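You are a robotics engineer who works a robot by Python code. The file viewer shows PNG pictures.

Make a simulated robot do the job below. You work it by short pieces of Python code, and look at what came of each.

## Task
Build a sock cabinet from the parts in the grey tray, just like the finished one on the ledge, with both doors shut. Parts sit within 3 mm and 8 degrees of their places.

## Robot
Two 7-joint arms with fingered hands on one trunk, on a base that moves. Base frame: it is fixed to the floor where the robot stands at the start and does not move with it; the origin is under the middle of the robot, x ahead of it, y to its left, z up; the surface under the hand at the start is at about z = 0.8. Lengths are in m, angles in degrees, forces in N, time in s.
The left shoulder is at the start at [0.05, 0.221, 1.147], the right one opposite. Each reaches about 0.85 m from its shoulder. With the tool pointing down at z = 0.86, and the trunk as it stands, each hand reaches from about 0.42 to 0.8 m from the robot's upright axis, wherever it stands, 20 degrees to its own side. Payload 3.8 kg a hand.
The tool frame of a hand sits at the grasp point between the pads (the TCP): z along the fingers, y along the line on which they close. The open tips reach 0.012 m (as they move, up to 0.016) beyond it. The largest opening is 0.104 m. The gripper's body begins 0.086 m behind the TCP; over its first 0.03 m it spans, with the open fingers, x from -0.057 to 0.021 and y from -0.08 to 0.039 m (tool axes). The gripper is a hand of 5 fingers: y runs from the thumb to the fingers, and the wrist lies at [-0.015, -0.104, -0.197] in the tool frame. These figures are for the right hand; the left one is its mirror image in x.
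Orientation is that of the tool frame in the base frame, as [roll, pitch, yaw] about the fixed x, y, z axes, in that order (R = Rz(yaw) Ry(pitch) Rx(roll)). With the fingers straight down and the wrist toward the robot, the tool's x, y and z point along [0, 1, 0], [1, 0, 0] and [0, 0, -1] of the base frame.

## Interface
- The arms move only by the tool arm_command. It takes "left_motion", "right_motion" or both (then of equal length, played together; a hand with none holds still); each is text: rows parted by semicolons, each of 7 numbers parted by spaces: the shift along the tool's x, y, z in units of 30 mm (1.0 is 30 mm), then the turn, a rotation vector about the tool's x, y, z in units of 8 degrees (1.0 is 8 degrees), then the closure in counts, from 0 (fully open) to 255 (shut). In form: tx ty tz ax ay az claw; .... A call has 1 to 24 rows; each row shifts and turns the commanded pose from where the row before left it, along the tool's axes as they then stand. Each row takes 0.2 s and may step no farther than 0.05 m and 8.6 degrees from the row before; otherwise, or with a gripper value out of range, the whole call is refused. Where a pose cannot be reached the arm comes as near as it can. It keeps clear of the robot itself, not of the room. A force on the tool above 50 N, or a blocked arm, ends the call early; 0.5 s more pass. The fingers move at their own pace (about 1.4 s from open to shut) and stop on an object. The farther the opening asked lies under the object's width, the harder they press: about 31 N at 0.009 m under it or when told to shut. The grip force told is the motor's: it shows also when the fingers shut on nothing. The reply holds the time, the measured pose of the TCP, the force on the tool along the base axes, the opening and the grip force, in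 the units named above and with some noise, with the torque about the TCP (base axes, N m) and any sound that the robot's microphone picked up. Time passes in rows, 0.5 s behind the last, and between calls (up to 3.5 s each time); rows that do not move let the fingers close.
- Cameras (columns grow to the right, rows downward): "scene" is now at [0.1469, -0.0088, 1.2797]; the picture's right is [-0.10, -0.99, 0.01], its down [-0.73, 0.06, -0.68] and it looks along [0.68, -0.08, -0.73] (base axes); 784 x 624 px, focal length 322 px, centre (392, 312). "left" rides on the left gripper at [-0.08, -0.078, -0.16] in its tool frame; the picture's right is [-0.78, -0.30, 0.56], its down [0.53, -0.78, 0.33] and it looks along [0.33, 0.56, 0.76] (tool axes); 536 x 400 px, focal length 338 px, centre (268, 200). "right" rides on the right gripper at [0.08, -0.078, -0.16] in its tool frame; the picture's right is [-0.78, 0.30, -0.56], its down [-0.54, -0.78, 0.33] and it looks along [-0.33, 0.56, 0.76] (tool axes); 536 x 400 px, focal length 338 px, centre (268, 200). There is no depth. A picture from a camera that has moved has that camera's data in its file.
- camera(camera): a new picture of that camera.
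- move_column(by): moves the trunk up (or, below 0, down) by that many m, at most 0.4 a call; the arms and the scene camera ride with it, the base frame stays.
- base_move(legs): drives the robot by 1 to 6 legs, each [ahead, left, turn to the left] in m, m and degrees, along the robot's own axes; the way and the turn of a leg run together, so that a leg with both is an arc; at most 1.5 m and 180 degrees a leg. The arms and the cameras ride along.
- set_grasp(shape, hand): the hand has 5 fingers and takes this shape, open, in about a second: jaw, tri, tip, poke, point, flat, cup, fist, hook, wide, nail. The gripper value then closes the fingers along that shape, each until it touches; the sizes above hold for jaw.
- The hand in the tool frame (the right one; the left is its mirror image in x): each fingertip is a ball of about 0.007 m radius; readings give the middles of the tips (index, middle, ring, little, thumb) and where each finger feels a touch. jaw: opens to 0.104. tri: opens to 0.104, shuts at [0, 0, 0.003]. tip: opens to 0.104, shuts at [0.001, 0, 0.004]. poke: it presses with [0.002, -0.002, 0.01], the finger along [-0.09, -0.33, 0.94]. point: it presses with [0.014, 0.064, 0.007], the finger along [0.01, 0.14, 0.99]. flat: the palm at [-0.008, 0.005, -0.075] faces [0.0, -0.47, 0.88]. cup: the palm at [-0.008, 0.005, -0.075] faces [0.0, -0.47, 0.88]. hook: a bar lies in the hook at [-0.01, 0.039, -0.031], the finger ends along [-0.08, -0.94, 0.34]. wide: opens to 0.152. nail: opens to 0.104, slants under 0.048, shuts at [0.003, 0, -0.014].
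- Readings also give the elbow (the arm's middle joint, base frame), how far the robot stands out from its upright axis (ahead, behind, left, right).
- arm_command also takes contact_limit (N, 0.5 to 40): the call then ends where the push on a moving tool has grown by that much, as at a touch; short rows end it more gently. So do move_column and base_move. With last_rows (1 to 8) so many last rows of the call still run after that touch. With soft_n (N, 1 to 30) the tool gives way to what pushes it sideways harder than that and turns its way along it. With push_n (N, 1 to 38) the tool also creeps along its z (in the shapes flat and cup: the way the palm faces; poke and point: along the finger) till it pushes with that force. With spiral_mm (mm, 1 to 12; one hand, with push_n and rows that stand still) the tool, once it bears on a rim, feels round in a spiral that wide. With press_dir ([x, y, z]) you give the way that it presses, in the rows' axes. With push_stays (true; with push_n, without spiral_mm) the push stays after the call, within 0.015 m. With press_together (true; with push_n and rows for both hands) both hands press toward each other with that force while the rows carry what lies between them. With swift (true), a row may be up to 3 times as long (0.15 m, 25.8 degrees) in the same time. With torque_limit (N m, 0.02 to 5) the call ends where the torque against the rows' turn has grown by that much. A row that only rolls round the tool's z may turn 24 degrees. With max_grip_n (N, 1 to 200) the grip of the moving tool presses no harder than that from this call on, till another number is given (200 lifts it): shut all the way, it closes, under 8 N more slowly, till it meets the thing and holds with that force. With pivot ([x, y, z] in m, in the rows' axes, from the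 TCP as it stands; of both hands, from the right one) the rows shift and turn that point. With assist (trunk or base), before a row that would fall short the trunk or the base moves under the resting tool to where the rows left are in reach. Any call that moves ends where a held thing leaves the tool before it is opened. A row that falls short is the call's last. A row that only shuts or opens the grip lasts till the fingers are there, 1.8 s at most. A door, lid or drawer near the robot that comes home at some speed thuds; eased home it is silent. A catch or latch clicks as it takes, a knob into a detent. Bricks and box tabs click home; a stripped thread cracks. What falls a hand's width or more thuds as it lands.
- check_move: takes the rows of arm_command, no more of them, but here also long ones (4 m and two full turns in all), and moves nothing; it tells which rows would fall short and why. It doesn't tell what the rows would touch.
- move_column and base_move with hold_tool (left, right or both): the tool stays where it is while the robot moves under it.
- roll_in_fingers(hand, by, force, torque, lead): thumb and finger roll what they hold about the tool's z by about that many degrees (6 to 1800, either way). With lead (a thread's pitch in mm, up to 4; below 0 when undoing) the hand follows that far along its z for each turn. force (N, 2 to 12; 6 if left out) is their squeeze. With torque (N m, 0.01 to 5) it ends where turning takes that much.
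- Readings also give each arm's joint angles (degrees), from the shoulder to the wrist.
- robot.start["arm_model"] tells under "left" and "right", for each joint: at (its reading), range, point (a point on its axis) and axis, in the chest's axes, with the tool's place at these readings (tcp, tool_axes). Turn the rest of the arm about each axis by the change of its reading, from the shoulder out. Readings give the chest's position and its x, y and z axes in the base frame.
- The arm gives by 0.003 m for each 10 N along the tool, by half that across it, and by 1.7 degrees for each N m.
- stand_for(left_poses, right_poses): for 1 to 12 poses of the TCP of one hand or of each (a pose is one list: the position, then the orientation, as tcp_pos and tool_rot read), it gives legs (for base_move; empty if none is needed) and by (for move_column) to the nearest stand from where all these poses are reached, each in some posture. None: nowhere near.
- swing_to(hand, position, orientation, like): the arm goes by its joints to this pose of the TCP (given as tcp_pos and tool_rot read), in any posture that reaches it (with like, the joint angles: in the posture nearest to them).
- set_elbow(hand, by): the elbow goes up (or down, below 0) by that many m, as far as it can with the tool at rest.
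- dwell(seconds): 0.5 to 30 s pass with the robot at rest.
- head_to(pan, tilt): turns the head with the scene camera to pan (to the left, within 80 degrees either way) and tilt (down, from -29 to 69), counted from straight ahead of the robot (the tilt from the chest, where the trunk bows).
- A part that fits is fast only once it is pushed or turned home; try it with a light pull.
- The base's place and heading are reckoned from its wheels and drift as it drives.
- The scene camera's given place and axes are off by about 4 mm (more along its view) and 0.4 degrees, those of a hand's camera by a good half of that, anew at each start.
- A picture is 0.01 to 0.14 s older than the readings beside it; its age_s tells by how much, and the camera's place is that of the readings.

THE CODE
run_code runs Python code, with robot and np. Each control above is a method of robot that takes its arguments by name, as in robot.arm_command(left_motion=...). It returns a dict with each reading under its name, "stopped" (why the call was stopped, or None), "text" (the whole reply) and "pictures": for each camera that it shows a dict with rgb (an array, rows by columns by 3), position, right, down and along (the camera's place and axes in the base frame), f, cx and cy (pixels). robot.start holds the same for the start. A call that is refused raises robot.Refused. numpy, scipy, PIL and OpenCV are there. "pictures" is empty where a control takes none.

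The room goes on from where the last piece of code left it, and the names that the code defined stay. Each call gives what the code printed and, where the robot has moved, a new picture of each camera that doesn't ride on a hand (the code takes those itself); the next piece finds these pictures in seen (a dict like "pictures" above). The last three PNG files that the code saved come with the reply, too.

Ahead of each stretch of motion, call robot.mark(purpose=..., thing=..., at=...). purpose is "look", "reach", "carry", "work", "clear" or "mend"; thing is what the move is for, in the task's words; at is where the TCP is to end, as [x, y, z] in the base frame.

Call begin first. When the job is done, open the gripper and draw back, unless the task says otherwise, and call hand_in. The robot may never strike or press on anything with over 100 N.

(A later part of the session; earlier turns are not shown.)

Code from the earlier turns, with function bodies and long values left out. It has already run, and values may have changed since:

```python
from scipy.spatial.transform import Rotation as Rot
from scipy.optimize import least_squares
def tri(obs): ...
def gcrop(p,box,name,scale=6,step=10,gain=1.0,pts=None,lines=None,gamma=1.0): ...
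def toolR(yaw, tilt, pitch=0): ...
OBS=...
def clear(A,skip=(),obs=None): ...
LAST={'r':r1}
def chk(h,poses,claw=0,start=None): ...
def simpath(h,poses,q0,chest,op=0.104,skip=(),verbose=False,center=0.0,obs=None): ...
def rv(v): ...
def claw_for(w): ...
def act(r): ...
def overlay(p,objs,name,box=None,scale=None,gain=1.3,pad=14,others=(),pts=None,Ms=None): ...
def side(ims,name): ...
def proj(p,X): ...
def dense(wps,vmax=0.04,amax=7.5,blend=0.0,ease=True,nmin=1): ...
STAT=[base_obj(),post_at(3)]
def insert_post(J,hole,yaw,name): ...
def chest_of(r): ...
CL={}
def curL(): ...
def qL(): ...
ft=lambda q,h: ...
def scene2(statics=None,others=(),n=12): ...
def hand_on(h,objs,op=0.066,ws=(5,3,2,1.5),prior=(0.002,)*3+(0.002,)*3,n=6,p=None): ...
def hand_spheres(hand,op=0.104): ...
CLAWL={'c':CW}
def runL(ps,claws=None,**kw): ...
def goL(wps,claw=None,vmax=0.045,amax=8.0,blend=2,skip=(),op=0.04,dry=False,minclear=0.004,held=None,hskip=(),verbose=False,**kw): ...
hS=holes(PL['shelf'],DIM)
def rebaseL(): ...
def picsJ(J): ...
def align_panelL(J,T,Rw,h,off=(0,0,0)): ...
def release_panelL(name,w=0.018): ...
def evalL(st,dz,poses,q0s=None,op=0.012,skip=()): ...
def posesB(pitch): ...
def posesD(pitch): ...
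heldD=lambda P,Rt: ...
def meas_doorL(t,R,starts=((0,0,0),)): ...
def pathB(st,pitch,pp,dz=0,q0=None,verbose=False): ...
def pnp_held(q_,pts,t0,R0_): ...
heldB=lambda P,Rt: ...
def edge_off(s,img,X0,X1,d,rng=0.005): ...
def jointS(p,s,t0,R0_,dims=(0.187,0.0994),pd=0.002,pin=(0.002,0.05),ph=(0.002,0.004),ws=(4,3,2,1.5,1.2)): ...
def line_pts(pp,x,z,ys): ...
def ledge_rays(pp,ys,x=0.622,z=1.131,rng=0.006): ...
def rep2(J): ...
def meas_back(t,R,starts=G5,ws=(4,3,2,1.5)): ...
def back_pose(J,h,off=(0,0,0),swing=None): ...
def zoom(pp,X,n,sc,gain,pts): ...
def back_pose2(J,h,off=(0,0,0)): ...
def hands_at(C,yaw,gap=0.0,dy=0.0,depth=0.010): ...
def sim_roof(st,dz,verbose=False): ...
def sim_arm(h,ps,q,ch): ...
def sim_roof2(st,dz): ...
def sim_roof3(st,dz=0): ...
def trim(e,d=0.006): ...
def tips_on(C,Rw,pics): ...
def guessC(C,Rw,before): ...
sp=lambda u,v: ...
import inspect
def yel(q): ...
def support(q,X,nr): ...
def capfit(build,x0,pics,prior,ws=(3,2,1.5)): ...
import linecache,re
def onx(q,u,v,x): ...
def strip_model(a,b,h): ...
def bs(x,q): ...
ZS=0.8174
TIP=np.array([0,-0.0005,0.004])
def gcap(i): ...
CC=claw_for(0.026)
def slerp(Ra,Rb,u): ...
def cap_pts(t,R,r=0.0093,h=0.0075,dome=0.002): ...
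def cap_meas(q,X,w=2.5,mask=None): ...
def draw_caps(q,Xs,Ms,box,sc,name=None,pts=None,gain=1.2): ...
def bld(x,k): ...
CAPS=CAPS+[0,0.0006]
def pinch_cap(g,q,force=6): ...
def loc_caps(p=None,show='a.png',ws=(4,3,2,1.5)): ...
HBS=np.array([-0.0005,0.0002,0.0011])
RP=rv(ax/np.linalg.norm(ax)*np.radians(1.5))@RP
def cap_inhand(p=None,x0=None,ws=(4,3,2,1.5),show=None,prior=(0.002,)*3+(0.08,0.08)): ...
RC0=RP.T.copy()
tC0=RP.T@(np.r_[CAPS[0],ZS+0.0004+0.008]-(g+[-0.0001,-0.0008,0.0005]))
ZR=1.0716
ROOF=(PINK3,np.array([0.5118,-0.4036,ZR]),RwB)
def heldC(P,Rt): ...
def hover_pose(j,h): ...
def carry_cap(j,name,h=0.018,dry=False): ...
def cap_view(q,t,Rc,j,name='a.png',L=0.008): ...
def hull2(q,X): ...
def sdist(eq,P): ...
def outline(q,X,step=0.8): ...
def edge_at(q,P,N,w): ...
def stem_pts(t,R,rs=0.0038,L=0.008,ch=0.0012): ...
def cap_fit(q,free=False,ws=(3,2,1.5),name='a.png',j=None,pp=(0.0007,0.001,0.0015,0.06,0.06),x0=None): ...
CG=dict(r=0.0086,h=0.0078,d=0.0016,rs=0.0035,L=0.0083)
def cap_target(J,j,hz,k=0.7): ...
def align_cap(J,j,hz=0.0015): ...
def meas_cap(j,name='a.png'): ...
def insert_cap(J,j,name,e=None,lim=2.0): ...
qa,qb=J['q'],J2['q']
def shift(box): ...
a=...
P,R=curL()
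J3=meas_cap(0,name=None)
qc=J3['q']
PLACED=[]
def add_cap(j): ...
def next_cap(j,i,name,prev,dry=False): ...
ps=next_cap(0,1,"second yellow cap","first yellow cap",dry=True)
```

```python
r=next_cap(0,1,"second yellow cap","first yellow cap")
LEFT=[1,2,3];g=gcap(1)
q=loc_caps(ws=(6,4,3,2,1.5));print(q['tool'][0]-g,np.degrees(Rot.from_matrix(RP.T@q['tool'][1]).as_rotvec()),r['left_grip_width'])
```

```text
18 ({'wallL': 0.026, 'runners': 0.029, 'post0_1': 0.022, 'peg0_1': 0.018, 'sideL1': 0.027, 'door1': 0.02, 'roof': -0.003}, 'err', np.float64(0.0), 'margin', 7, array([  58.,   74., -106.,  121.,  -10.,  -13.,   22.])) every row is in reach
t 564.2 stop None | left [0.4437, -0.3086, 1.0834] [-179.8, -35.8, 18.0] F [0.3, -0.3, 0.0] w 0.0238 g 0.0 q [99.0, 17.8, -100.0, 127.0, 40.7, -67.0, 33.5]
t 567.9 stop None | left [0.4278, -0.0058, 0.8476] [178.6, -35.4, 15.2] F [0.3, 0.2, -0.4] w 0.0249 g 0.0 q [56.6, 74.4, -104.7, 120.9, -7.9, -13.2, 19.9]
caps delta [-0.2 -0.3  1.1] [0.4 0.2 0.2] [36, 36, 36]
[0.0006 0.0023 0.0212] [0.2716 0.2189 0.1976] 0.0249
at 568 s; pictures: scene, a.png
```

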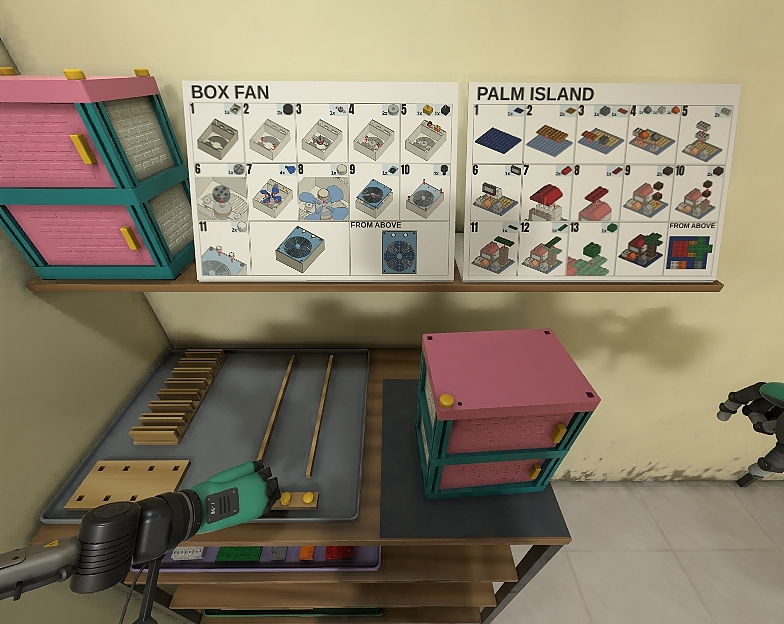

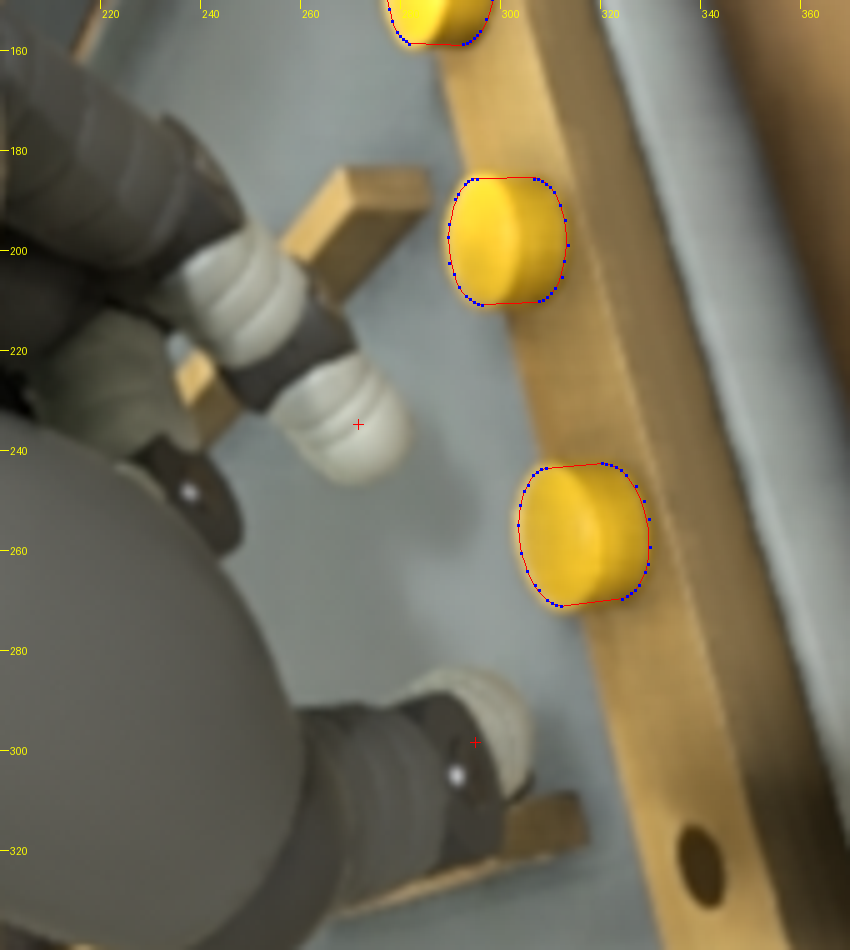

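```python
def take_cap(i,q,name):
    global tC0,RC0
    g=gcap(i);CL['p'],CL['R']=q['tool'][0].copy(),q['tool'][1].copy();h0=CL['p'][2]-g[2]
    r=runL(dense([curL(),(g+[0,0,h0-0.008],RP,0.008),(g+[0,0,0.0003],RP,0.0045)],blend=0,ease=False),contact_limit=2.5)
    q=loc_caps(show=None);d=q['tool'][0]-g;print('at grasp',(d*1000).round(1));assert np.abs(d[:2]).max()<0.002 and d[2]<0.0028
    CL['p'],CL['R']=q['tool'][0].copy(),q['tool'][1].copy();g2=g+[0,0,min(0.0007,d[2])]
    r=runL([(g2,RP)]*4,255,max_grip_n=6)
    q=loc_caps(show=None);P,R=q['tool'];RC0=R.T.copy();tC0=R.T@(np.r_[CAPS[i],ZS+0.0004+0.008]-P);print('pinched',((P-g)*1000).round(1),tC0);LEFT.remove(i)
    robot.mark(purpose="carry",thing=name,at=[float(v) for v in g+[0,0,0.007]])
    r=runL([(g2+[0,0,z],RP) for z in (0.002,0.0045,0.007)],255)
    return cap_inhand(show='a.png')
out=take_cap(1,q,"second yellow cap")
```

```text
t 569.6 stop stopped in row 4 (left hand): the force on the tool changed by as much as was asked; the commanded pose now lies on the row's line, as far along as the tool got | left [0.4273, -0.0093, 0.8278] [178.1, -35.2, 15.5] F [-0.4, -0.4, 1.3] w 0.0253 g 0.1 q [49.8, 72.2, -99.7, 117.7, -14.1, -12.4, 24.4]
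    left_touch: [-, -, -, -, [-0.0034, -0.0237, 0.0117]]
caps delta [-0.1  1.4  1.3] [0.4 0.2 0.2] [36, 36, 36]
at grasp [ 0.4 -0.4  2.1]
t 570.8 stop None | left [0.427, -0.0089, 0.8271] [178.3, -34.8, 15.5] F [0.2, 0.2, 3.0] w 0.0122 g 6.0 q [50.7, 72.1, -100.5, 117.5, -13.0, -12.3, 23.8]
    left_mean force: [0.07, 0.51, 3.1] | left_touch: [[-0.0011, 0.0103, 0.0064], -, -, -, [0.0004, -0.0098, 0.0052]]
caps delta [-0.5  2.2  0.4] [0.4 0.2 0.2] [29, 36, 36]
pinched [0.  0.3 1.7] [-0.0002 -0.0002  0.0042]
t 571.7 stop None | left [0.4265, -0.0086, 0.8341] [178.3, -34.7, 15.5] F [1.4, 0.1, 0.1] w 0.011 g 3.1 q [52.8, 72.8, -102.0, 118.7, -10.9, -12.6, 22.4]
    left_touch: [[-0.0008, 0.0088, 0.0042], -, -, -, [-0.001, -0.0093, 0.0051]]
cap in hand: shift (cap axes, mm) [-0.8  0.2 -0.8] tilt [-0.2 -4.1] sd [0.7 0.8 1.5] [2.5 3. ] 26
at 572 s; pictures: scene, a.png
```

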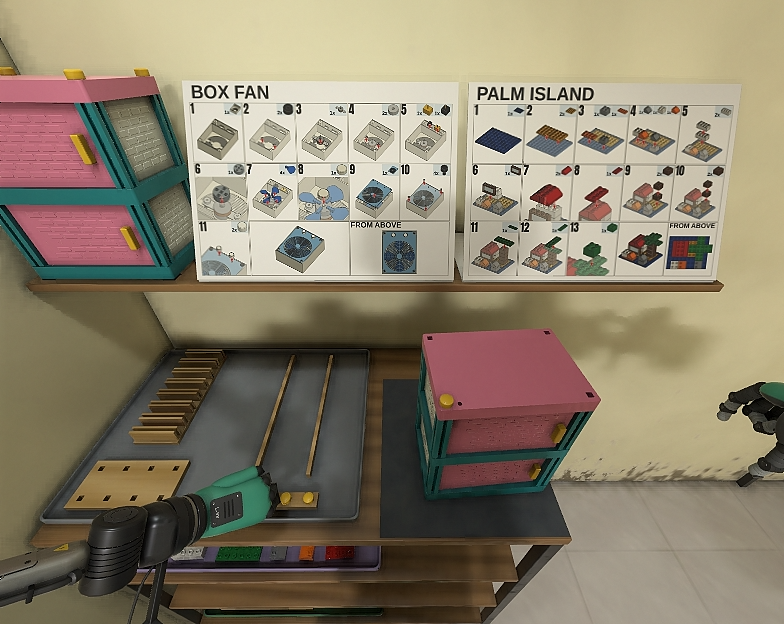

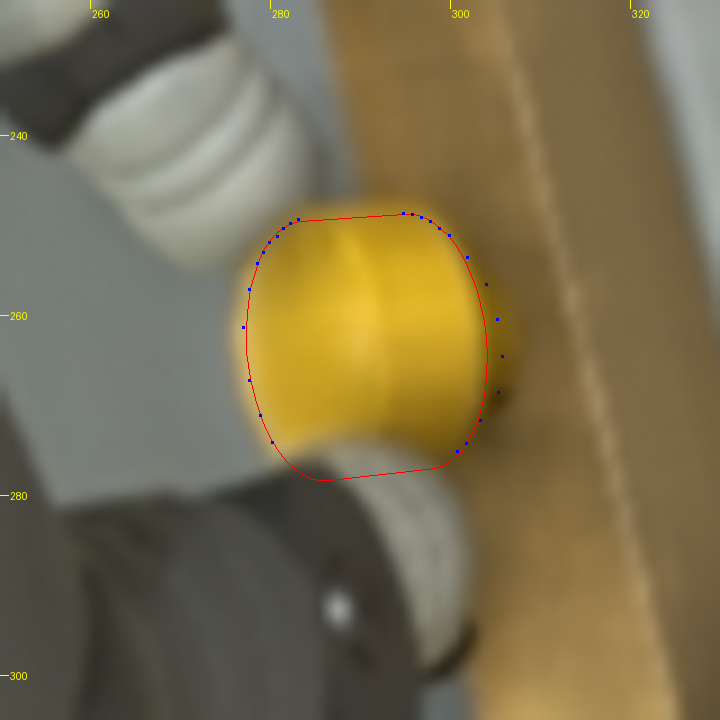

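```python
RH=RC0.copy();tH=tC0+RC0@[0,0.0002,-0.0008-0.008]
for j in (3,1,2): ps=carry_cap(j,"second yellow cap",h=0.02,dry=True)
```

```text
rows 24 {'wallL': 0.029, 'ledge': 0.02, 'poster': 0.028, 'runners': 0.024, 'roof': 0.017} ('err', np.float64(0.0), 'margin', 3, array([ 95., -20., -96.,  63.,  56., -51.,   9.])) held {'peg3_1': 0.019, 'roof': 0.007} every row is in reach
rows 24 {'wallL': 0.029, 'runners': 0.024, 'roof': 0.017, 'cap0': 0.029} ('err', np.float64(0.0), 'margin', 4, array([ 98., -19., -95.,  87.,  47., -66.,  30.])) held {'peg1_1': 0.019, 'roof': 0.007, 'cap0': 0.022} every row is in reach
rows 19 {'wallL': 0.029, 'runners': 0.024, 'roof': 0.017} ('err', np.float64(0.0), 'margin', 7, array([ 98.,  19., -98., 105.,  51., -51.,  14.])) held {'peg2_1': 0.019, 'roof': 0.007} every row is in reach
at 572 s; pictures: scene
```

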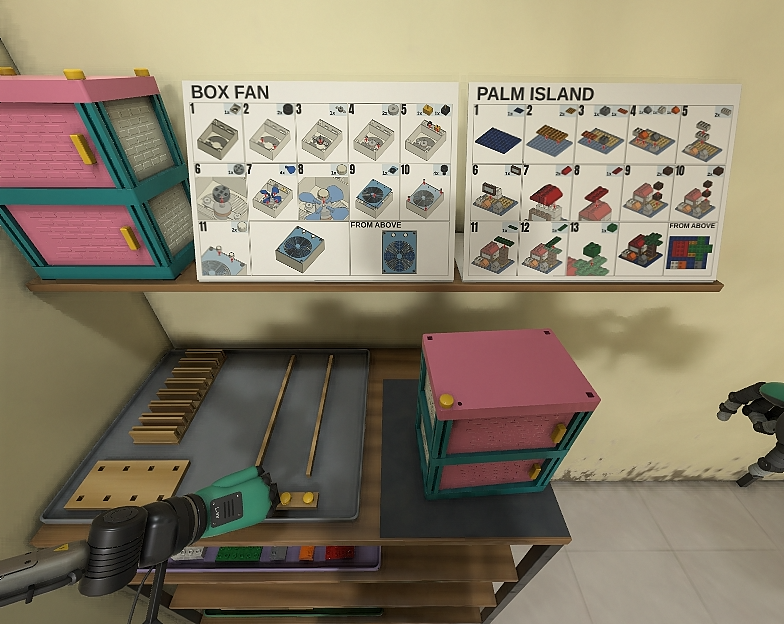

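```python
r=carry_cap(3,"second yellow cap",h=0.02)
J=meas_cap(3,name=None);q=J['q']
side([overlay(q,[ROOF],None,box=(0,0,536,400),scale=1.8,gain=1,pts=[np.r_[hS[3][:2],ZR]]),J['im']],'a.png')
```

```text
t 576.3 stop stopped in row 21 (left hand): the held thing left the tool; the commanded pose is now the measured one | left [0.5537, -0.4218, 1.1181] [178.9, -34.7, 19.4] F [0.1, -0.3, 0.8] w 0.0025 g 0.0 q [96.1, -4.0, -92.1, 87.5, 51.3, -59.3, 15.2]
left delta [-1.1 -0.5 -2.5] [-0.08  0.   -0.02] 621 0.12
cap shift [ 0.   0.  -0.8] tilt [0. 0.] sd [3.4 3.4] geom  [0, 0]
stem end - hole (mm) [-31.1  71.1  24.7] axis [ 0.3 -0.4]
at 576 s; pictures: scene, a.png
```

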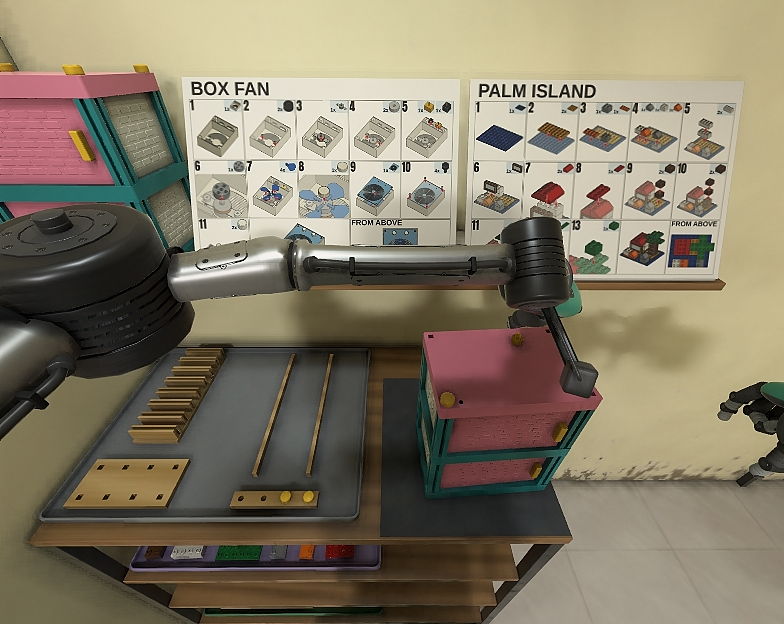

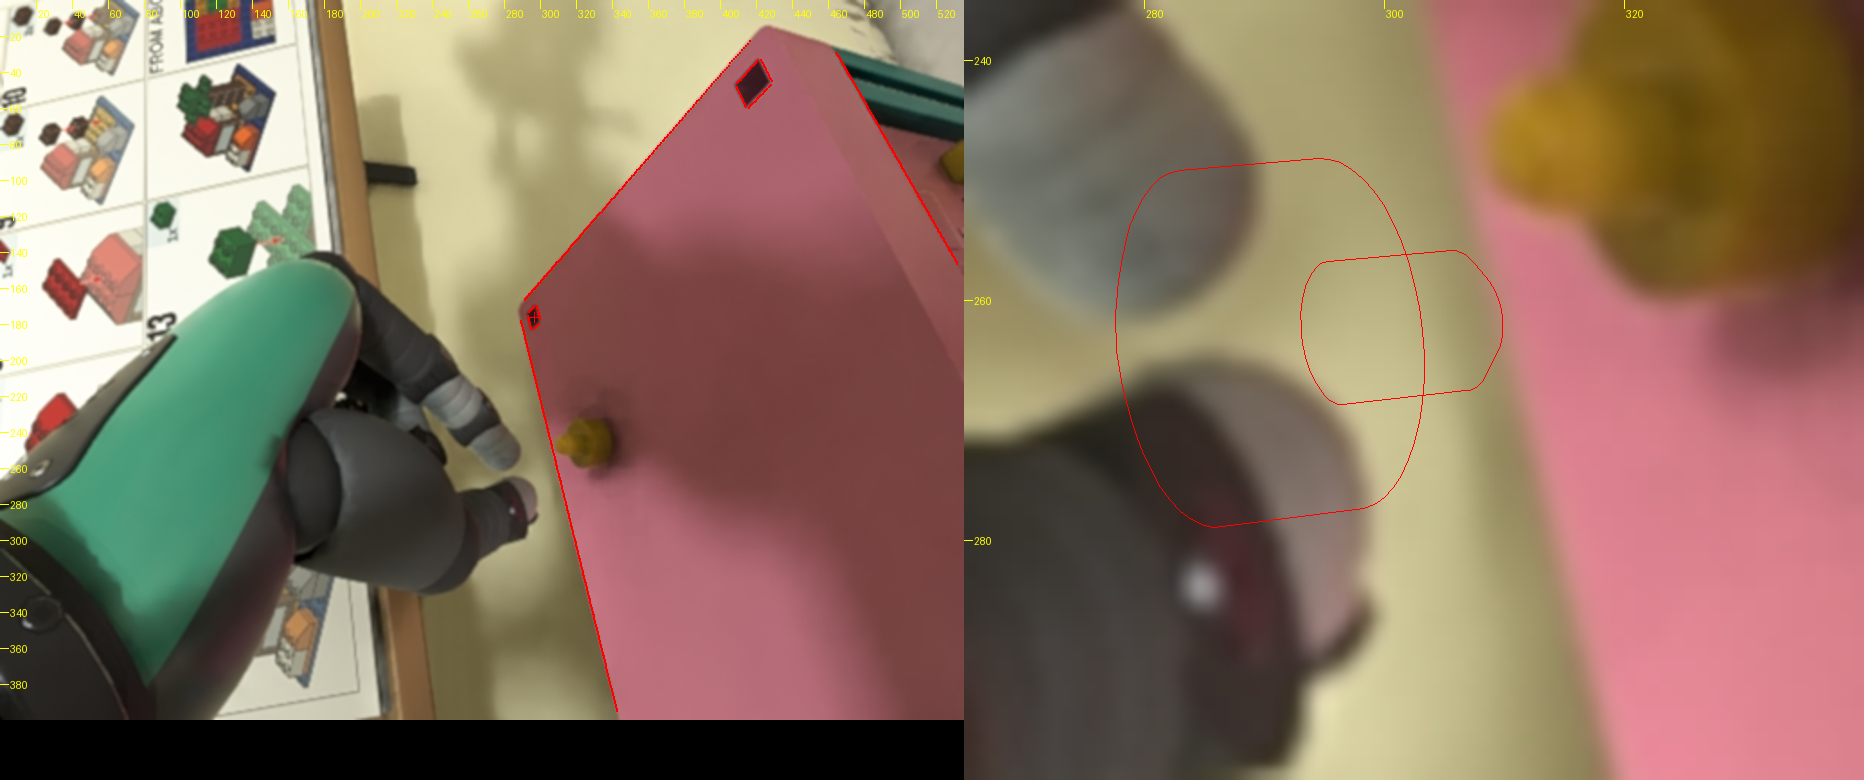

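```python
CLAWL['c']=255
qS=scene2(statics=[s for s in STAT[:10]]+[ROOF]);q=hand_on('left',[ROOF]+STAT[9:18],op=0.005,n=16)
def free_fit(pics,t0,R0_,prior,ws=(5,3,2,1.5),name='a.png',pad=18,occ=None):
    """t0: centre of the head's underside; pivots about the head's middle"""
    c0=t0+R0_[:,2]*0.004
    def pose(x): Rw=rv(x[3:])@R0_;return c0+x[:3]-Rw[:,2]*0.004,Rw
    def bld(x): t,Rw=pose(x);return cap_pts(t,Rw,CG['r'],CG['h'],CG['d']),stem_pts(t,Rw,CG['rs'],CG['L'])
    x=np.zeros(6)
    for w in ws:
        A,B=bld(x);Ms=[]
        for n,qq in enumerate(pics):
            ww=w if qq['rgb'].shape[1]<700 else max(1.0,w*0.5)
            for k,X in enumerate((A,B)):
                Pp,N=outline(qq,X);ok=sdist(hull2(qq,(B,A)[k])[1],Pp)>1.0
                if qq.get('cocc') is not None:
                    for u,v,rr in qq['cocc']: ok&=np.linalg.norm(Pp-[u,v],axis=1)>rr
                Q,gd=edge_at(qq,Pp,N,ww);Ms.append((qq,k,Q[ok&gd]))
        def res(x_):
            Xs=bld(x_);r=np.concatenate([sdist(hull2(qq,Xs[k])[1],M) for qq,k,M in Ms])/0.35
            return np.r_[np.sign(r)*np.sqrt(np.log1p(r*r))*0.6,x_/np.array(prior)]
        s=least_squares(res,x,x_scale=0.001);x=s.x
    t,Rw=pose(x);sd=np.sqrt(np.diag(np.linalg.inv(s.jac.T@s.jac)))
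    print('head middle',(t+Rw[:,2]*0.004).round(4),'axis',Rw[:,2].round(3),'sd',(sd[:3]*1000).round(1),np.degrees(sd[3:]).round(1),[len(m[2]) for m in Ms])
    if name:
        ims=[]
        for qq in pics:
            u,v=proj(qq,t+Rw[:,2]*0.002)[0];d=np.dot(t-qq['position'],qq['along']);pd=int(0.022*qq['f']/d)
            ims.append(draw_caps(qq,bld(x),[(None,np.ones(len(M),bool),M) for q_,k,M in Ms if q_ is qq],(int(u-pd),int(v-pd),int(u+pd),int(v+pd)),380/pd,gain=1.6))
        side(ims,name)
    return t,Rw
X,er=tri([(q,328,246),(qS,517.5,340.5)]);print(X,er)
UP=np.diag([1.,-1,-1])
tF,RF=free_fit([q,qS],np.r_[X[:2],ZR+0.0095],UP,(0.004,0.004,0.002,0.2,0.2,0.001))
```

```text
scene [-0.1  0.2  1.1] [-0.    0.01  0.02] 1029 0.23
left delta [-1.1 -0.4 -2.5] [-0.09 -0.   -0.01] 616 0.12
[ 0.5533 -0.4354  1.0781] [array([-0.3, -0.1]), array([-0.1,  0.1])]
head middle [ 0.556  -0.4359  1.0766] axis [-0.016 -0.003 -1.   ] sd [0.6 0.1 0.4] [0.7 1.  0.1] [92, 24, 38, 6]
at 576 s; pictures: a.png
```

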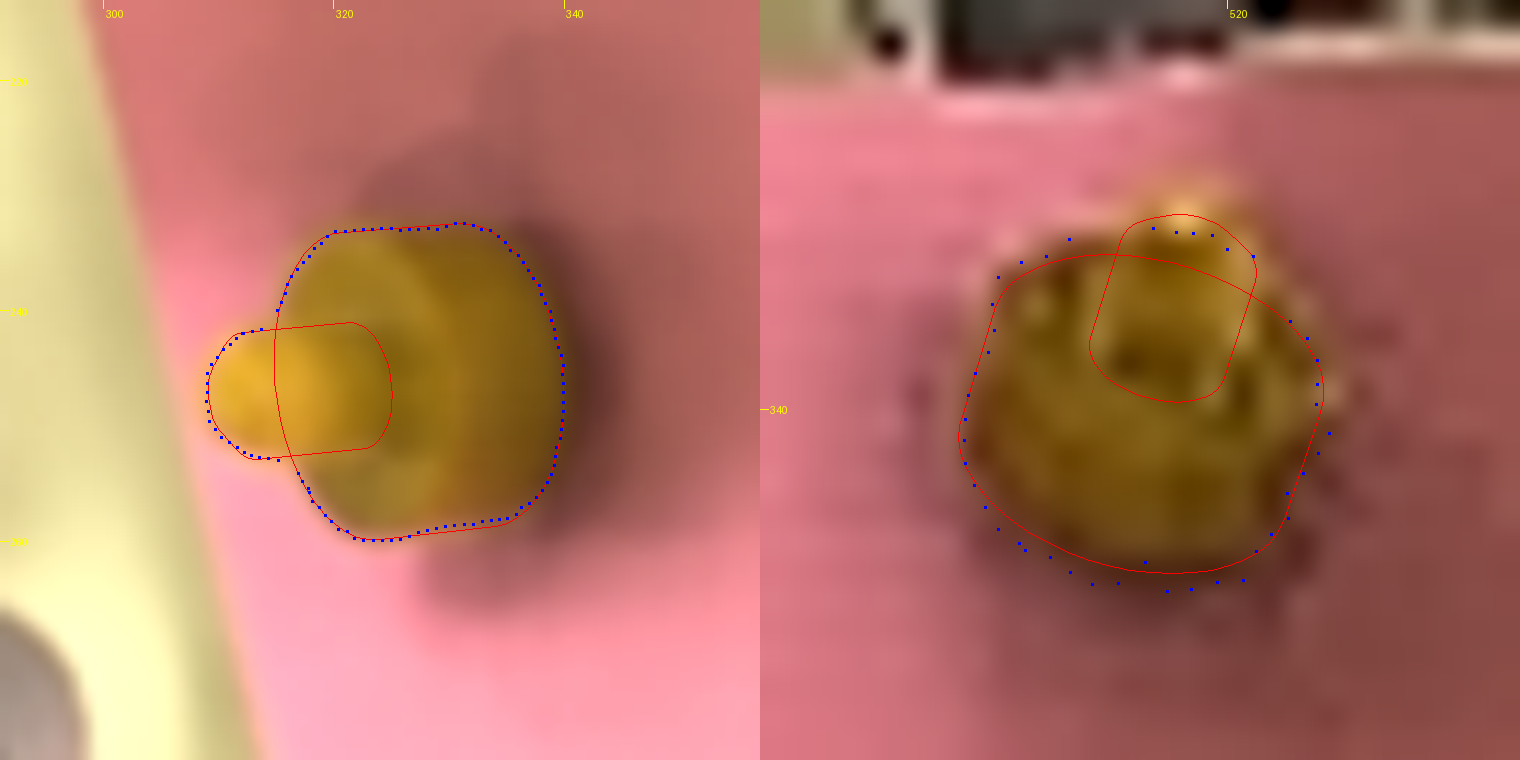

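```python
XF=np.array([0.5555,-0.4359])
def RT(yaw,tilt,lev=1.0):
    R=toolR(yaw,tilt);ax=np.cross(R[:,1],[0,0,1]);return rv(ax/np.linalg.norm(ax)*np.radians(lev))@R
def at(X,R): return (np.array(X)-R@TIP,R)
def hand_clear(P,R,op):
    S=hand_spheres('left',op);A=np.c_[P+S[:,:3]@R.T,S[:,3]];c=clear(A)
    far=np.linalg.norm(S[:,:3],axis=1)>0.04;c['roof_body']=clear(A[far])['roof']
    return {k:round(c[k],3) for k in('ledge','poster','roof_body','cap0')}
ch=chest_of(LAST['r'])
for yaw in (10,0,-10,-20,-30):
    for tilt in (-30,-40,-50):
        P,R=at(np.r_[XF,ZR+0.0085],RT(yaw,tilt));o_=simpath('left',dense([curL(),(P,R)],0.04,8),qL(),ch,op=0.03)
        print('pick',yaw,tilt,hand_clear(P,R,0.03),o_[2],o_[4],o_[-1])
for X in ((0.50,-0.40),(0.485,-0.38)):
  for yaw in (-30,-45,-60):
    for tilt in (55,45,-45,-52):
        P,R=at(np.r_[X,ZR+0.0087],RT(yaw,tilt));o_=simpath('left',dense([curL(),(P,R)],0.04,8),qL(),ch,op=0.03)
        print(X,yaw,tilt,hand_clear(P,R,0.03),o_[2],o_[4],o_[-1])
```

```text
pick 10 -30 {'ledge': 0.019, 'poster': 0.036, 'roof_body': 0.017, 'cap0': 0.089} 0.0 19 [ 72.  -3. -77.  88.  30. -76. 101.]
pick 10 -40 {'ledge': 0.021, 'poster': 0.038, 'roof_body': 0.007, 'cap0': 0.068} 0.0 19 [ 65.   2. -75.  94.  23. -69. 105.]
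pick 10 -50 {'ledge': 0.023, 'poster': 0.041, 'roof_body': -0.004, 'cap0': 0.047} 0.0 20 [ 57.   5. -71.  97.  16. -61. 108.]
pick 0 -30 {'ledge': 0.018, 'poster': 0.033, 'roof_body': 0.017, 'cap0': 0.094} 0.0 19 [ 73.   0. -77.  88.  36. -68.  91.]
pick 0 -40 {'ledge': 0.018, 'poster': 0.033, 'roof_body': 0.007, 'cap0': 0.076} 0.0 19 [ 66.   4. -74.  92.  32. -60.  94.]
pick 0 -50 {'ledge': 0.018, 'poster': 0.035, 'roof_body': -0.004, 'cap0': 0.059} 0.0 20 [ 59.   7. -70.  95.  28. -52.  95.]
pick -10 -30 {'ledge': 0.01, 'poster': 0.026, 'roof_body': 0.017, 'cap0': 0.1} 0.0 19 [ 74.   2. -77.  86.  45. -61.  79.]
pick -10 -40 {'ledge': 0.011, 'poster': 0.028, 'roof_body': 0.007, 'cap0': 0.087} 0.0 19 [ 68.   6. -74.  89.  45. -53.  80.]
pick -10 -50 {'ledge': 0.012, 'poster': 0.028, 'roof_body': -0.004, 'cap0': 0.07} 0.0 20 [ 62.   9. -71.  90.  45. -44.  79.]
pick -20 -30 {'ledge': -0.002, 'poster': 0.015, 'roof_body': 0.017, 'cap0': 0.103} 0.0 19 [ 75.   3. -76.  82.  56. -55.  63.]
pick -20 -40 {'ledge': 0.0, 'poster': 0.019, 'roof_body': 0.007, 'cap0': 0.095} 0.0 19 [ 70.   6. -74.  83.  60. -48.  62.]
pick -20 -50 {'ledge': 0.002, 'poster': 0.02, 'roof_body': -0.004, 'cap0': 0.087} 0.0 20 [ 65.   8. -71.  83.  66. -40.  58.]
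pick -30 -30 {'ledge': -0.011, 'poster': 0.007, 'roof_body': 0.018, 'cap0': 0.107} 0.0 19 [ 76.   2. -76.  77.  69. -52.  46.]
pick -30 -40 {'ledge': -0.007, 'poster': 0.007, 'roof_body': 0.009, 'cap0': 0.103} 0.0 19 [ 71.   4. -73.  76.  76. -47.  41.]
pick -30 -50 {'ledge': -0.01, 'poster': 0.009, 'roof_body': 0.001, 'cap0': 0.099} 0.0 20 [ 67.   5. -70.  74.  85. -43.  34.]
(0.5, -0.4) -30 55 {'ledge': 0.087, 'poster': 0.104, 'roof_body': 0.01, 'cap0': 0.07} 0.0481 0 [  72.  -23.  -90.   76.    9. -114.   31.]
(0.5, -0.4) -30 45 {'ledge': 0.084, 'poster': 0.101, 'roof_body': 0.016, 'cap0': 0.07} 0.0152 0 [  73.  -23.  -85.   77.   13. -108.   34.]
(0.5, -0.4) -30 -45 {'ledge': 0.043, 'poster': 0.061, 'roof_body': 0.001, 'cap0': 0.046} 0.0 20 [ 67.  17. -73.  95.  74. -44.  50.]
(0.5, -0.4) -30 -52 {'ledge': 0.044, 'poster': 0.06, 'roof_body': -0.006, 'cap0': 0.042} 0.0 20 [ 63.  18. -71.  94.  80. -40.  45.]
(0.5, -0.4) -45 55 {'ledge': 0.098, 'poster': 0.114, 'roof_body': 0.01, 'cap0': 0.067} 0.0 1 [  97.  -22. -105.   87.   36.  -94.   44.]
(0.5, -0.4) -45 45 {'ledge': 0.094, 'poster': 0.11, 'roof_body': 0.016, 'cap0': 0.066} 0.0 6 [  96.  -17. -100.   89.   39.  -90.   45.]
(0.5, -0.4) -45 -45 {'ledge': 0.027, 'poster': 0.041, 'roof_body': 0.001, 'cap0': 0.053} 0.0 20 [ 68.  12. -71.  82.  96. -52.  20.]
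(0.5, -0.4) -45 -52 {'ledge': 0.024, 'poster': 0.041, 'roof_body': -0.006, 'cap0': 0.051} 0.0 20 [ 64.  11. -68.  79. 102. -52.  16.]
(0.5, -0.4) -60 55 {'ledge': 0.104, 'poster': 0.122, 'roof_body': 0.01, 'cap0': 0.06} 0.0 11 [  98.  -12. -105.   99.   29.  -84.   39.]
(0.5, -0.4) -60 45 {'ledge': 0.103, 'poster': 0.118, 'roof_body': 0.016, 'cap0': 0.06} 0.0 15 [  97.   -8. -100.   99.   35.  -78.   38.]
(0.5, -0.4) -60 -45 {'ledge': 0.012, 'poster': 0.027, 'roof_body': 0.001, 'cap0': 0.061} 0.0 20 [ 70.   3. -69.  65. 109. -65.  -2.]
(0.5, -0.4) -60 -52 {'ledge': 0.009, 'poster': 0.022, 'roof_body': -0.006, 'cap0': 0.061} 0.0 20 [ 68.   1. -66.  60. 113. -67.  -5.]
(0.485, -0.38) -30 55 {'ledge': 0.102, 'poster': 0.118, 'roof_body': 0.01, 'cap0': 0.046} 0.0153 0 [  65.  -23.  -86.   80.   -2. -115.   25.]
(0.485, -0.38) -30 45 {'ledge': 0.099, 'poster': 0.115, 'roof_body': 0.016, 'cap0': 0.046} 0.0 2 [  96.  -21. -100.   84.   43. -101.   53.]
(0.485, -0.38) -30 -45 {'ledge': 0.057, 'poster': 0.074, 'roof_body': 0.001, 'cap0': 0.026} 0.0 20 [ 66.  22. -73. 101.  73. -44.  51.]
(0.485, -0.38) -30 -52 {'ledge': 0.059, 'poster': 0.075, 'roof_body': -0.006, 'cap0': 0.023} 0.0 20 [ 63.  23. -72. 100.  80. -40.  46.]
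(0.485, -0.38) -45 55 {'ledge': 0.113, 'poster': 0.129, 'roof_body': 0.01, 'cap0': 0.043} 0.0 5 [  98.  -18. -105.   94.   35.  -97.   46.]
(0.485, -0.38) -45 45 {'ledge': 0.109, 'poster': 0.125, 'roof_body': 0.016, 'cap0': 0.043} 0.0 10 [  97.  -13. -100.   96.   39.  -92.   47.]
(0.485, -0.38) -45 -45 {'ledge': 0.042, 'poster': 0.056, 'roof_body': 0.001, 'cap0': 0.032} 0.0 20 [ 67.  17. -71.  89.  96. -51.  22.]
(0.485, -0.38) -45 -52 {'ledge': 0.039, 'poster': 0.055, 'roof_body': -0.006, 'cap0': 0.031} 0.0 20 [ 64.  16. -69.  86. 102. -51.  18.]
(0.485, -0.38) -60 55 {'ledge': 0.118, 'poster': 0.136, 'roof_body': 0.01, 'cap0': 0.037} 0.0 14 [  98.   -9. -105.  105.   29.  -86.   41.]
(0.485, -0.38) -60 45 {'ledge': 0.118, 'poster': 0.133, 'roof_body': 0.016, 'cap0': 0.037} 0.0 18 [  97.   -5. -100.  106.   35.  -81.   40.]
(0.485, -0.38) -60 -45 {'ledge': 0.027, 'poster': 0.041, 'roof_body': 0.001, 'cap0': 0.037} 0.0 20 [ 69.   9. -69.  73. 109. -64.   0.]
(0.485, -0.38) -60 -52 {'ledge': 0.023, 'poster': 0.037, 'roof_body': -0.006, 'cap0': 0.037} 0.0 20 [ 67.   7. -67.  69. 113. -66.  -2.]
at 576 s; pictures: none, as the robot has not moved
```

```python
rebaseL();CL['p']=CL['p']+[-0.001,-0.0005,-0.002]
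R1p=RT(2,-40);g1,_=at(np.r_[XF,ZR+0.008],R1p);s=curL()
wps=[(np.array([0.530,-0.425,1.118]),slerp(s[1],R1p,0.3)),(np.array([0.532,-0.43,1.118]),slerp(s[1],R1p,0.75)),(g1+[-0.004,0,0.028],R1p,0.015),(g1+[0,0,0.022],R1p,0.008)]
ps=goL(wps,CC,vmax=0.02,amax=8,blend=1.5,op=0.03,dry=True)
print([round(float(np.min(np.linalg.norm((P_+hand_spheres('left',0.03)[:,:3]@R_.T)-np.r_[XF,ZR+0.012],axis=1)-hand_spheres('left',0.03)[:,3]-0.008)),3) for P_,R_ in ps])
```

```text
rows 15 {'ledge': 0.015, 'poster': 0.029, 'roof': 0.017} ('err', np.float64(0.0), 'margin', 19, array([ 69.,   4., -73.,  93.,  33., -64.,  96.])) held {} every row is in reach
[0.015, 0.017, 0.02, 0.022, 0.021, 0.021, 0.02, 0.019, 0.018, 0.016, 0.014, 0.012, 0.011, 0.011, 0.011]
at 576 s; pictures: scene
```

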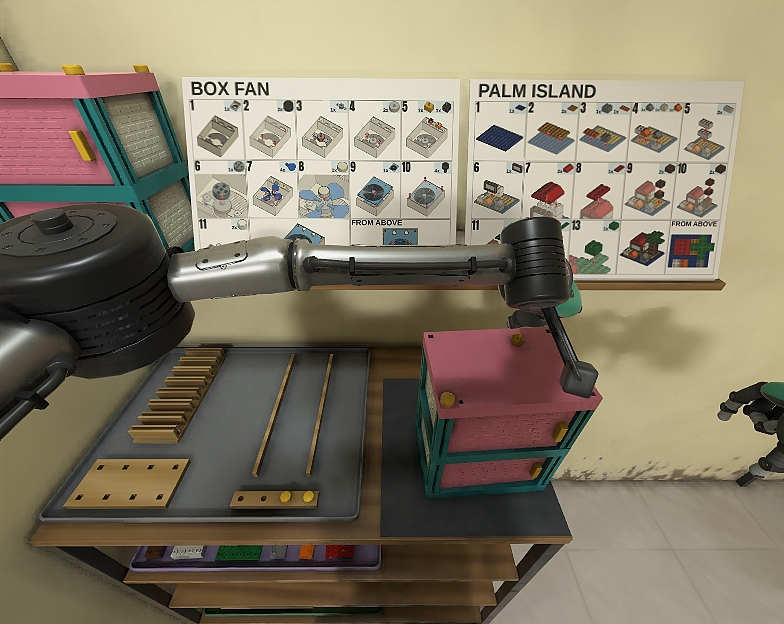

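```python
robot.mark(purpose="mend",thing="second yellow cap, fallen on the roof",at=[float(v) for v in g1])
r=goL(wps,claw_for(0.028),vmax=0.02,amax=8,blend=1.5,op=0.03);print(r['left_fingertips'])
q=hand_on('left',[ROOF]+STAT[9:18],op=0.03,n=12);print(q['tool'][0]-g1,np.degrees(Rot.from_matrix(R1p.T@q['tool'][1]).as_rotvec()))
qS=scene2(statics=[s for s in STAT[:10]]+[ROOF])
tF,RF=free_fit([q],np.r_[XF,ZR+0.009],UP,(0.003,0.003,0.0005,0.02,0.02,0.001),name='b.png')
overlay(q,[ROOF],'a.png',box=(0,0,536,400),scale=2,gain=1.2,pts=ft(q,'left'))
```

```text
t 579.8 stop None | left [0.5601, -0.4287, 1.1027] [178.8, 39.6, 91.3] F [-0.1, 0.7, 1.2] w 0.0267 g 0.2 q [68.7, 3.8, -73.0, 93.3, 33.1, -64.1, 95.4]
[[-0.0001, 0.0213, 0.0042], [0.0094, -0.0027, -0.0469], [0.0249, -0.006, -0.0548], [0.0359, -0.0095, -0.0625], [-0.0003, -0.0219, 0.0023]]
left delta [-1.5 -1.4 -0.9] [-0.01 -0.02 -0.04] 242 0.09
[ 0.0011 -0.0011  0.0195] [0.1962 0.3142 0.3243]
scene [-0.3 -0.   1.2] [-0.04  0.02  0.06] 1087 0.22
head middle [ 0.5563 -0.4361  1.0768] axis [ 0.005  0.013 -1.   ] sd [0.3 0.1 0.5] [1.  1.1 0.1] [64, 0]
at 580 s; pictures: scene, b.png, a.png
```

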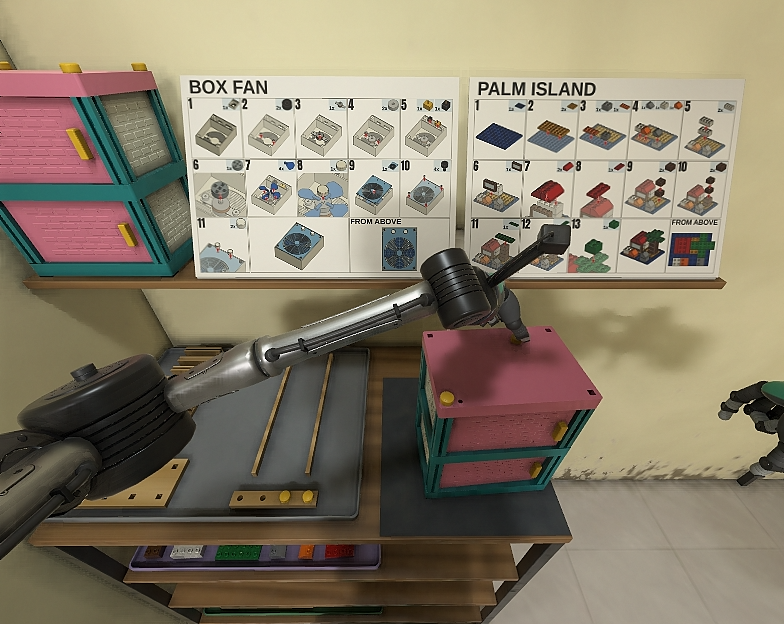

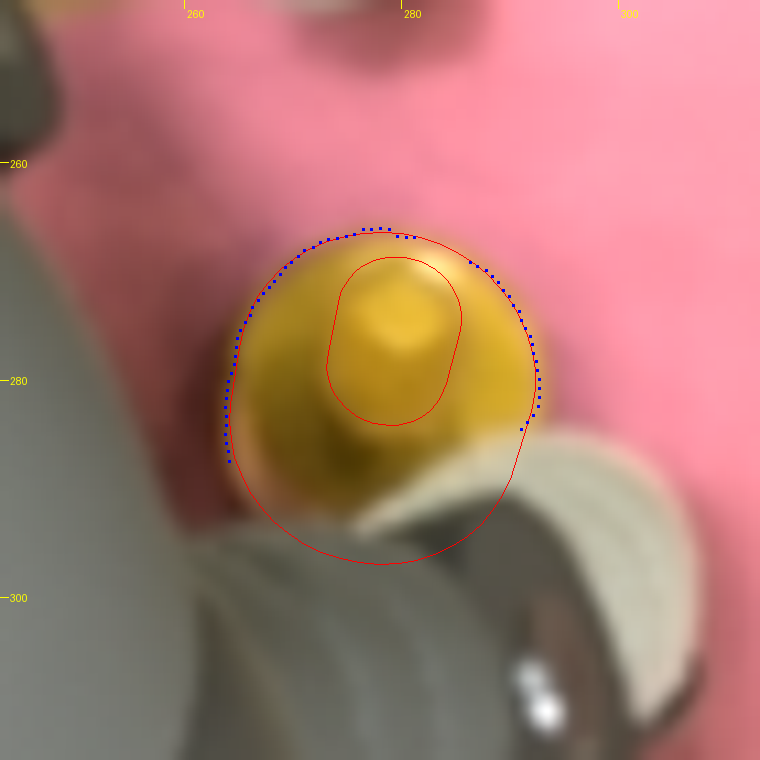

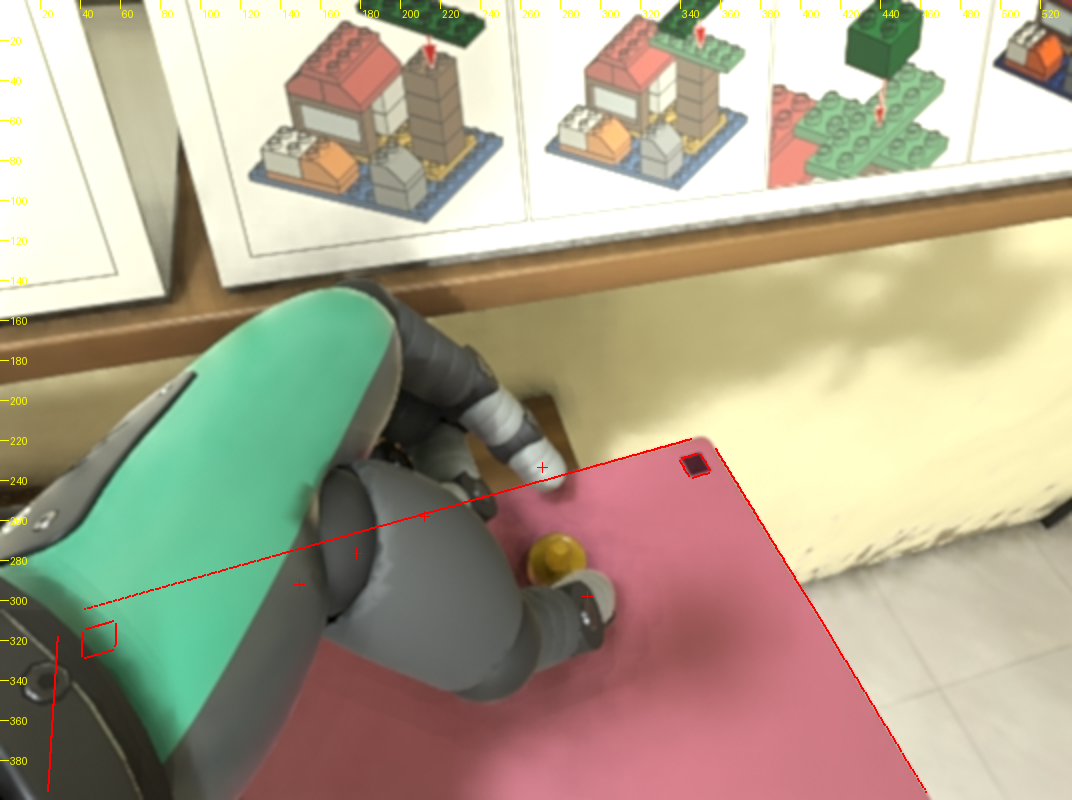

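```python
XF=np.array([0.5562,-0.4361]);TIP=np.array([0,-0.001,0.0037])
g1,_=at(np.r_[XF,ZR+0.007],R1p)
CL['p'],CL['R']=q['tool'][0].copy(),q['tool'][1].copy();h0=CL['p'][2]-g1[2]
r=runL(dense([curL(),(g1+[0,0,h0-0.007],R1p,0.007),(g1,R1p,0.004)],blend=0,ease=False),contact_limit=3)
q=hand_on('left',[ROOF]+STAT[9:18],op=0.03,n=12);print(q['tool'][0]-g1,np.degrees(Rot.from_matrix(R1p.T@q['tool'][1]).as_rotvec()))
q['cocc']=[(292,298,17)]
tF,RF=free_fit([q],np.r_[XF,ZR+0.009],UP,(0.003,0.003,0.0005,0.02,0.02,0.001),name='b.png');print(ft(q,'left')[[0,4]]-np.r_[XF,ZR])
```

```text
t 581.3 stop None | left [0.5614, -0.427, 1.0841] [178.7, 40.1, 91.7] F [0.2, 1.1, 1.3] w 0.0269 g 0.0 q [66.4, 4.4, -74.0, 93.1, 30.6, -62.3, 96.4]
    left_touch: [-, -, -, -, [0.0052, -0.0241, 0.012]]
left delta [-0.7  0.6 -1.2] [ 0.02 -0.03 -0.07] 283 0.09
[-0.0008  0.0015  0.0031] [-0.2047 -0.1565 -0.049 ]
head middle [ 0.5552 -0.4355  1.0771] axis [-0.004  0.001 -1.   ] sd [0.2 0.1 0.5] [1.  1.1 0.1] [107, 0]
[[ 0.0215  0.002   0.0102]
 [-0.0221  0.0005  0.0107]]
at 581 s; pictures: scene, b.png
```

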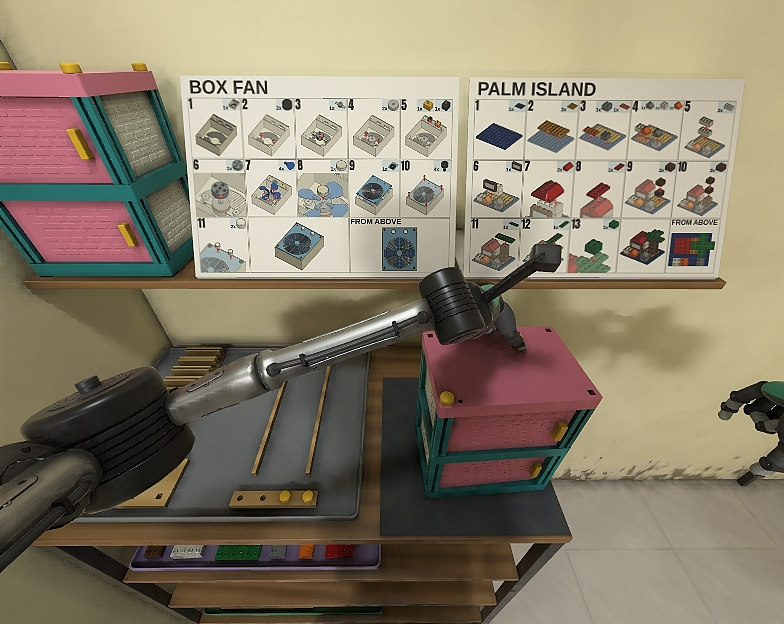

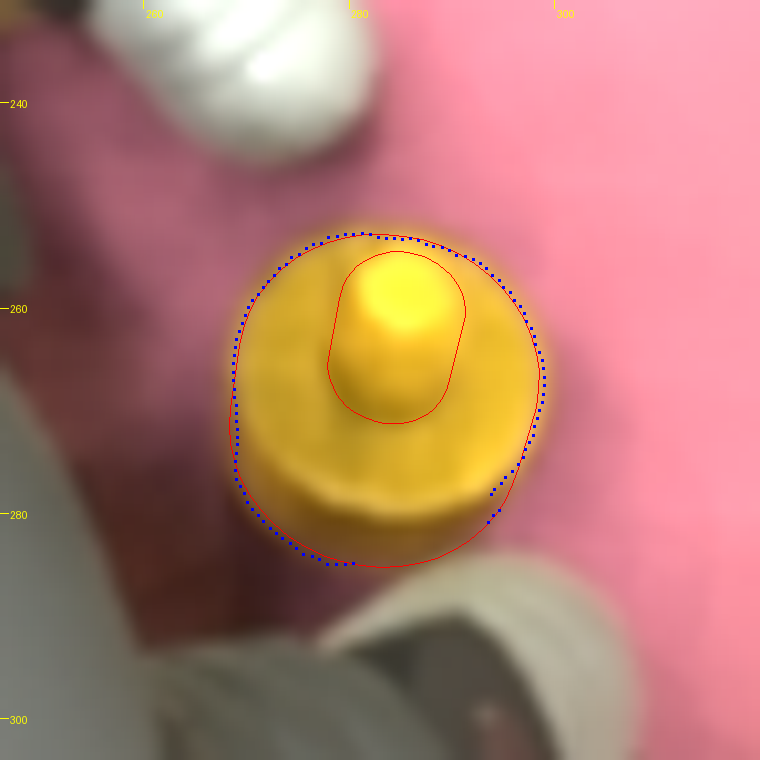

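```python
P,R=q['tool'];CL['p'],CL['R']=P.copy(),R.copy();P2=P+[0.0003,-0.0006,-0.0013]
r=runL([(P2,R)]*4,255,max_grip_n=5);print(r['left_fingertips'])
q=hand_on('left',[ROOF]+STAT[9:18],op=0.016,n=12);q['cocc']=[(290,289,17)]
tF,RF=free_fit([q],tF,UP,(0.003,0.003,0.0005,0.02,0.02,0.001),name=None);Pq,Rq=q['tool'];tI,RI=Rq.T@(tF-Pq),Rq.T@RF
r=runL([(P2+[0,0,z],R) for z in (0.002,0.0045,0.007)],255)
q=hand_on('left',[ROOF]+STAT[9:18],op=0.016,n=12);q['cocc']=[(290,289,17)];Pq,Rq=q['tool']
t2,R2_=free_fit([q],Pq+Rq@tI,Rq@RI,(0.002,0.002,0.001,0.1,0.1,0.001),name='b.png');print((t2-(Pq+Rq@tI))*1000)
```

```text
t 582.6 stop None | left [0.5614, -0.4272, 1.0837] [178.8, 40.1, 91.8] F [-0.7, 0.2, 2.4] w 0.0125 g 5.1 q [66.3, 4.3, -74.0, 93.1, 30.5, -62.3, 96.5]
    left_mean force: [-0.59, 0.31, 2.7] | left_touch: [[-0.0012, 0.0073, 0.0043], -, -, -, [0.0012, -0.014, 0.0057]]
[[-0.0008, 0.012, 0.0041], [0.0078, -0.0033, -0.0512], [0.0236, -0.0065, -0.0587], [0.036, -0.0074, -0.0667], [-0.0002, -0.0166, 0.0038]]
left delta [-2.3 -0.5 -1.1] [-0.01 -0.02 -0.01] 281 0.08
head middle [ 0.5531 -0.4356  1.0775] axis [-0.003  0.006 -1.   ] sd [0.3 0.1 0.5] [1.  1.1 0.1] [82, 0]
t 583.7 stop None | left [0.5622, -0.4273, 1.0892] [178.7, 40.0, 91.9] F [0.2, -0.2, 0.4] w 0.0103 g 3.2 q [66.8, 4.0, -73.6, 93.0, 30.9, -62.9, 96.2]
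    left_touch: [[-0.0013, 0.0067, 0.0052], -, -, -, [-0.0003, -0.0109, 0.0043]]
left delta [ 0.4 -0.7 -2. ] [-0.   -0.01 -0.02] 276 0.07
head middle [ 0.5547 -0.4371  1.0827] axis [-0.05   0.045 -0.998] sd [0.4 0.2 0.8] [2.3 3.9 0.1] [79, 0]
[-0.4392  0.019   1.418 ]
at 584 s; pictures: scene, b.png
```

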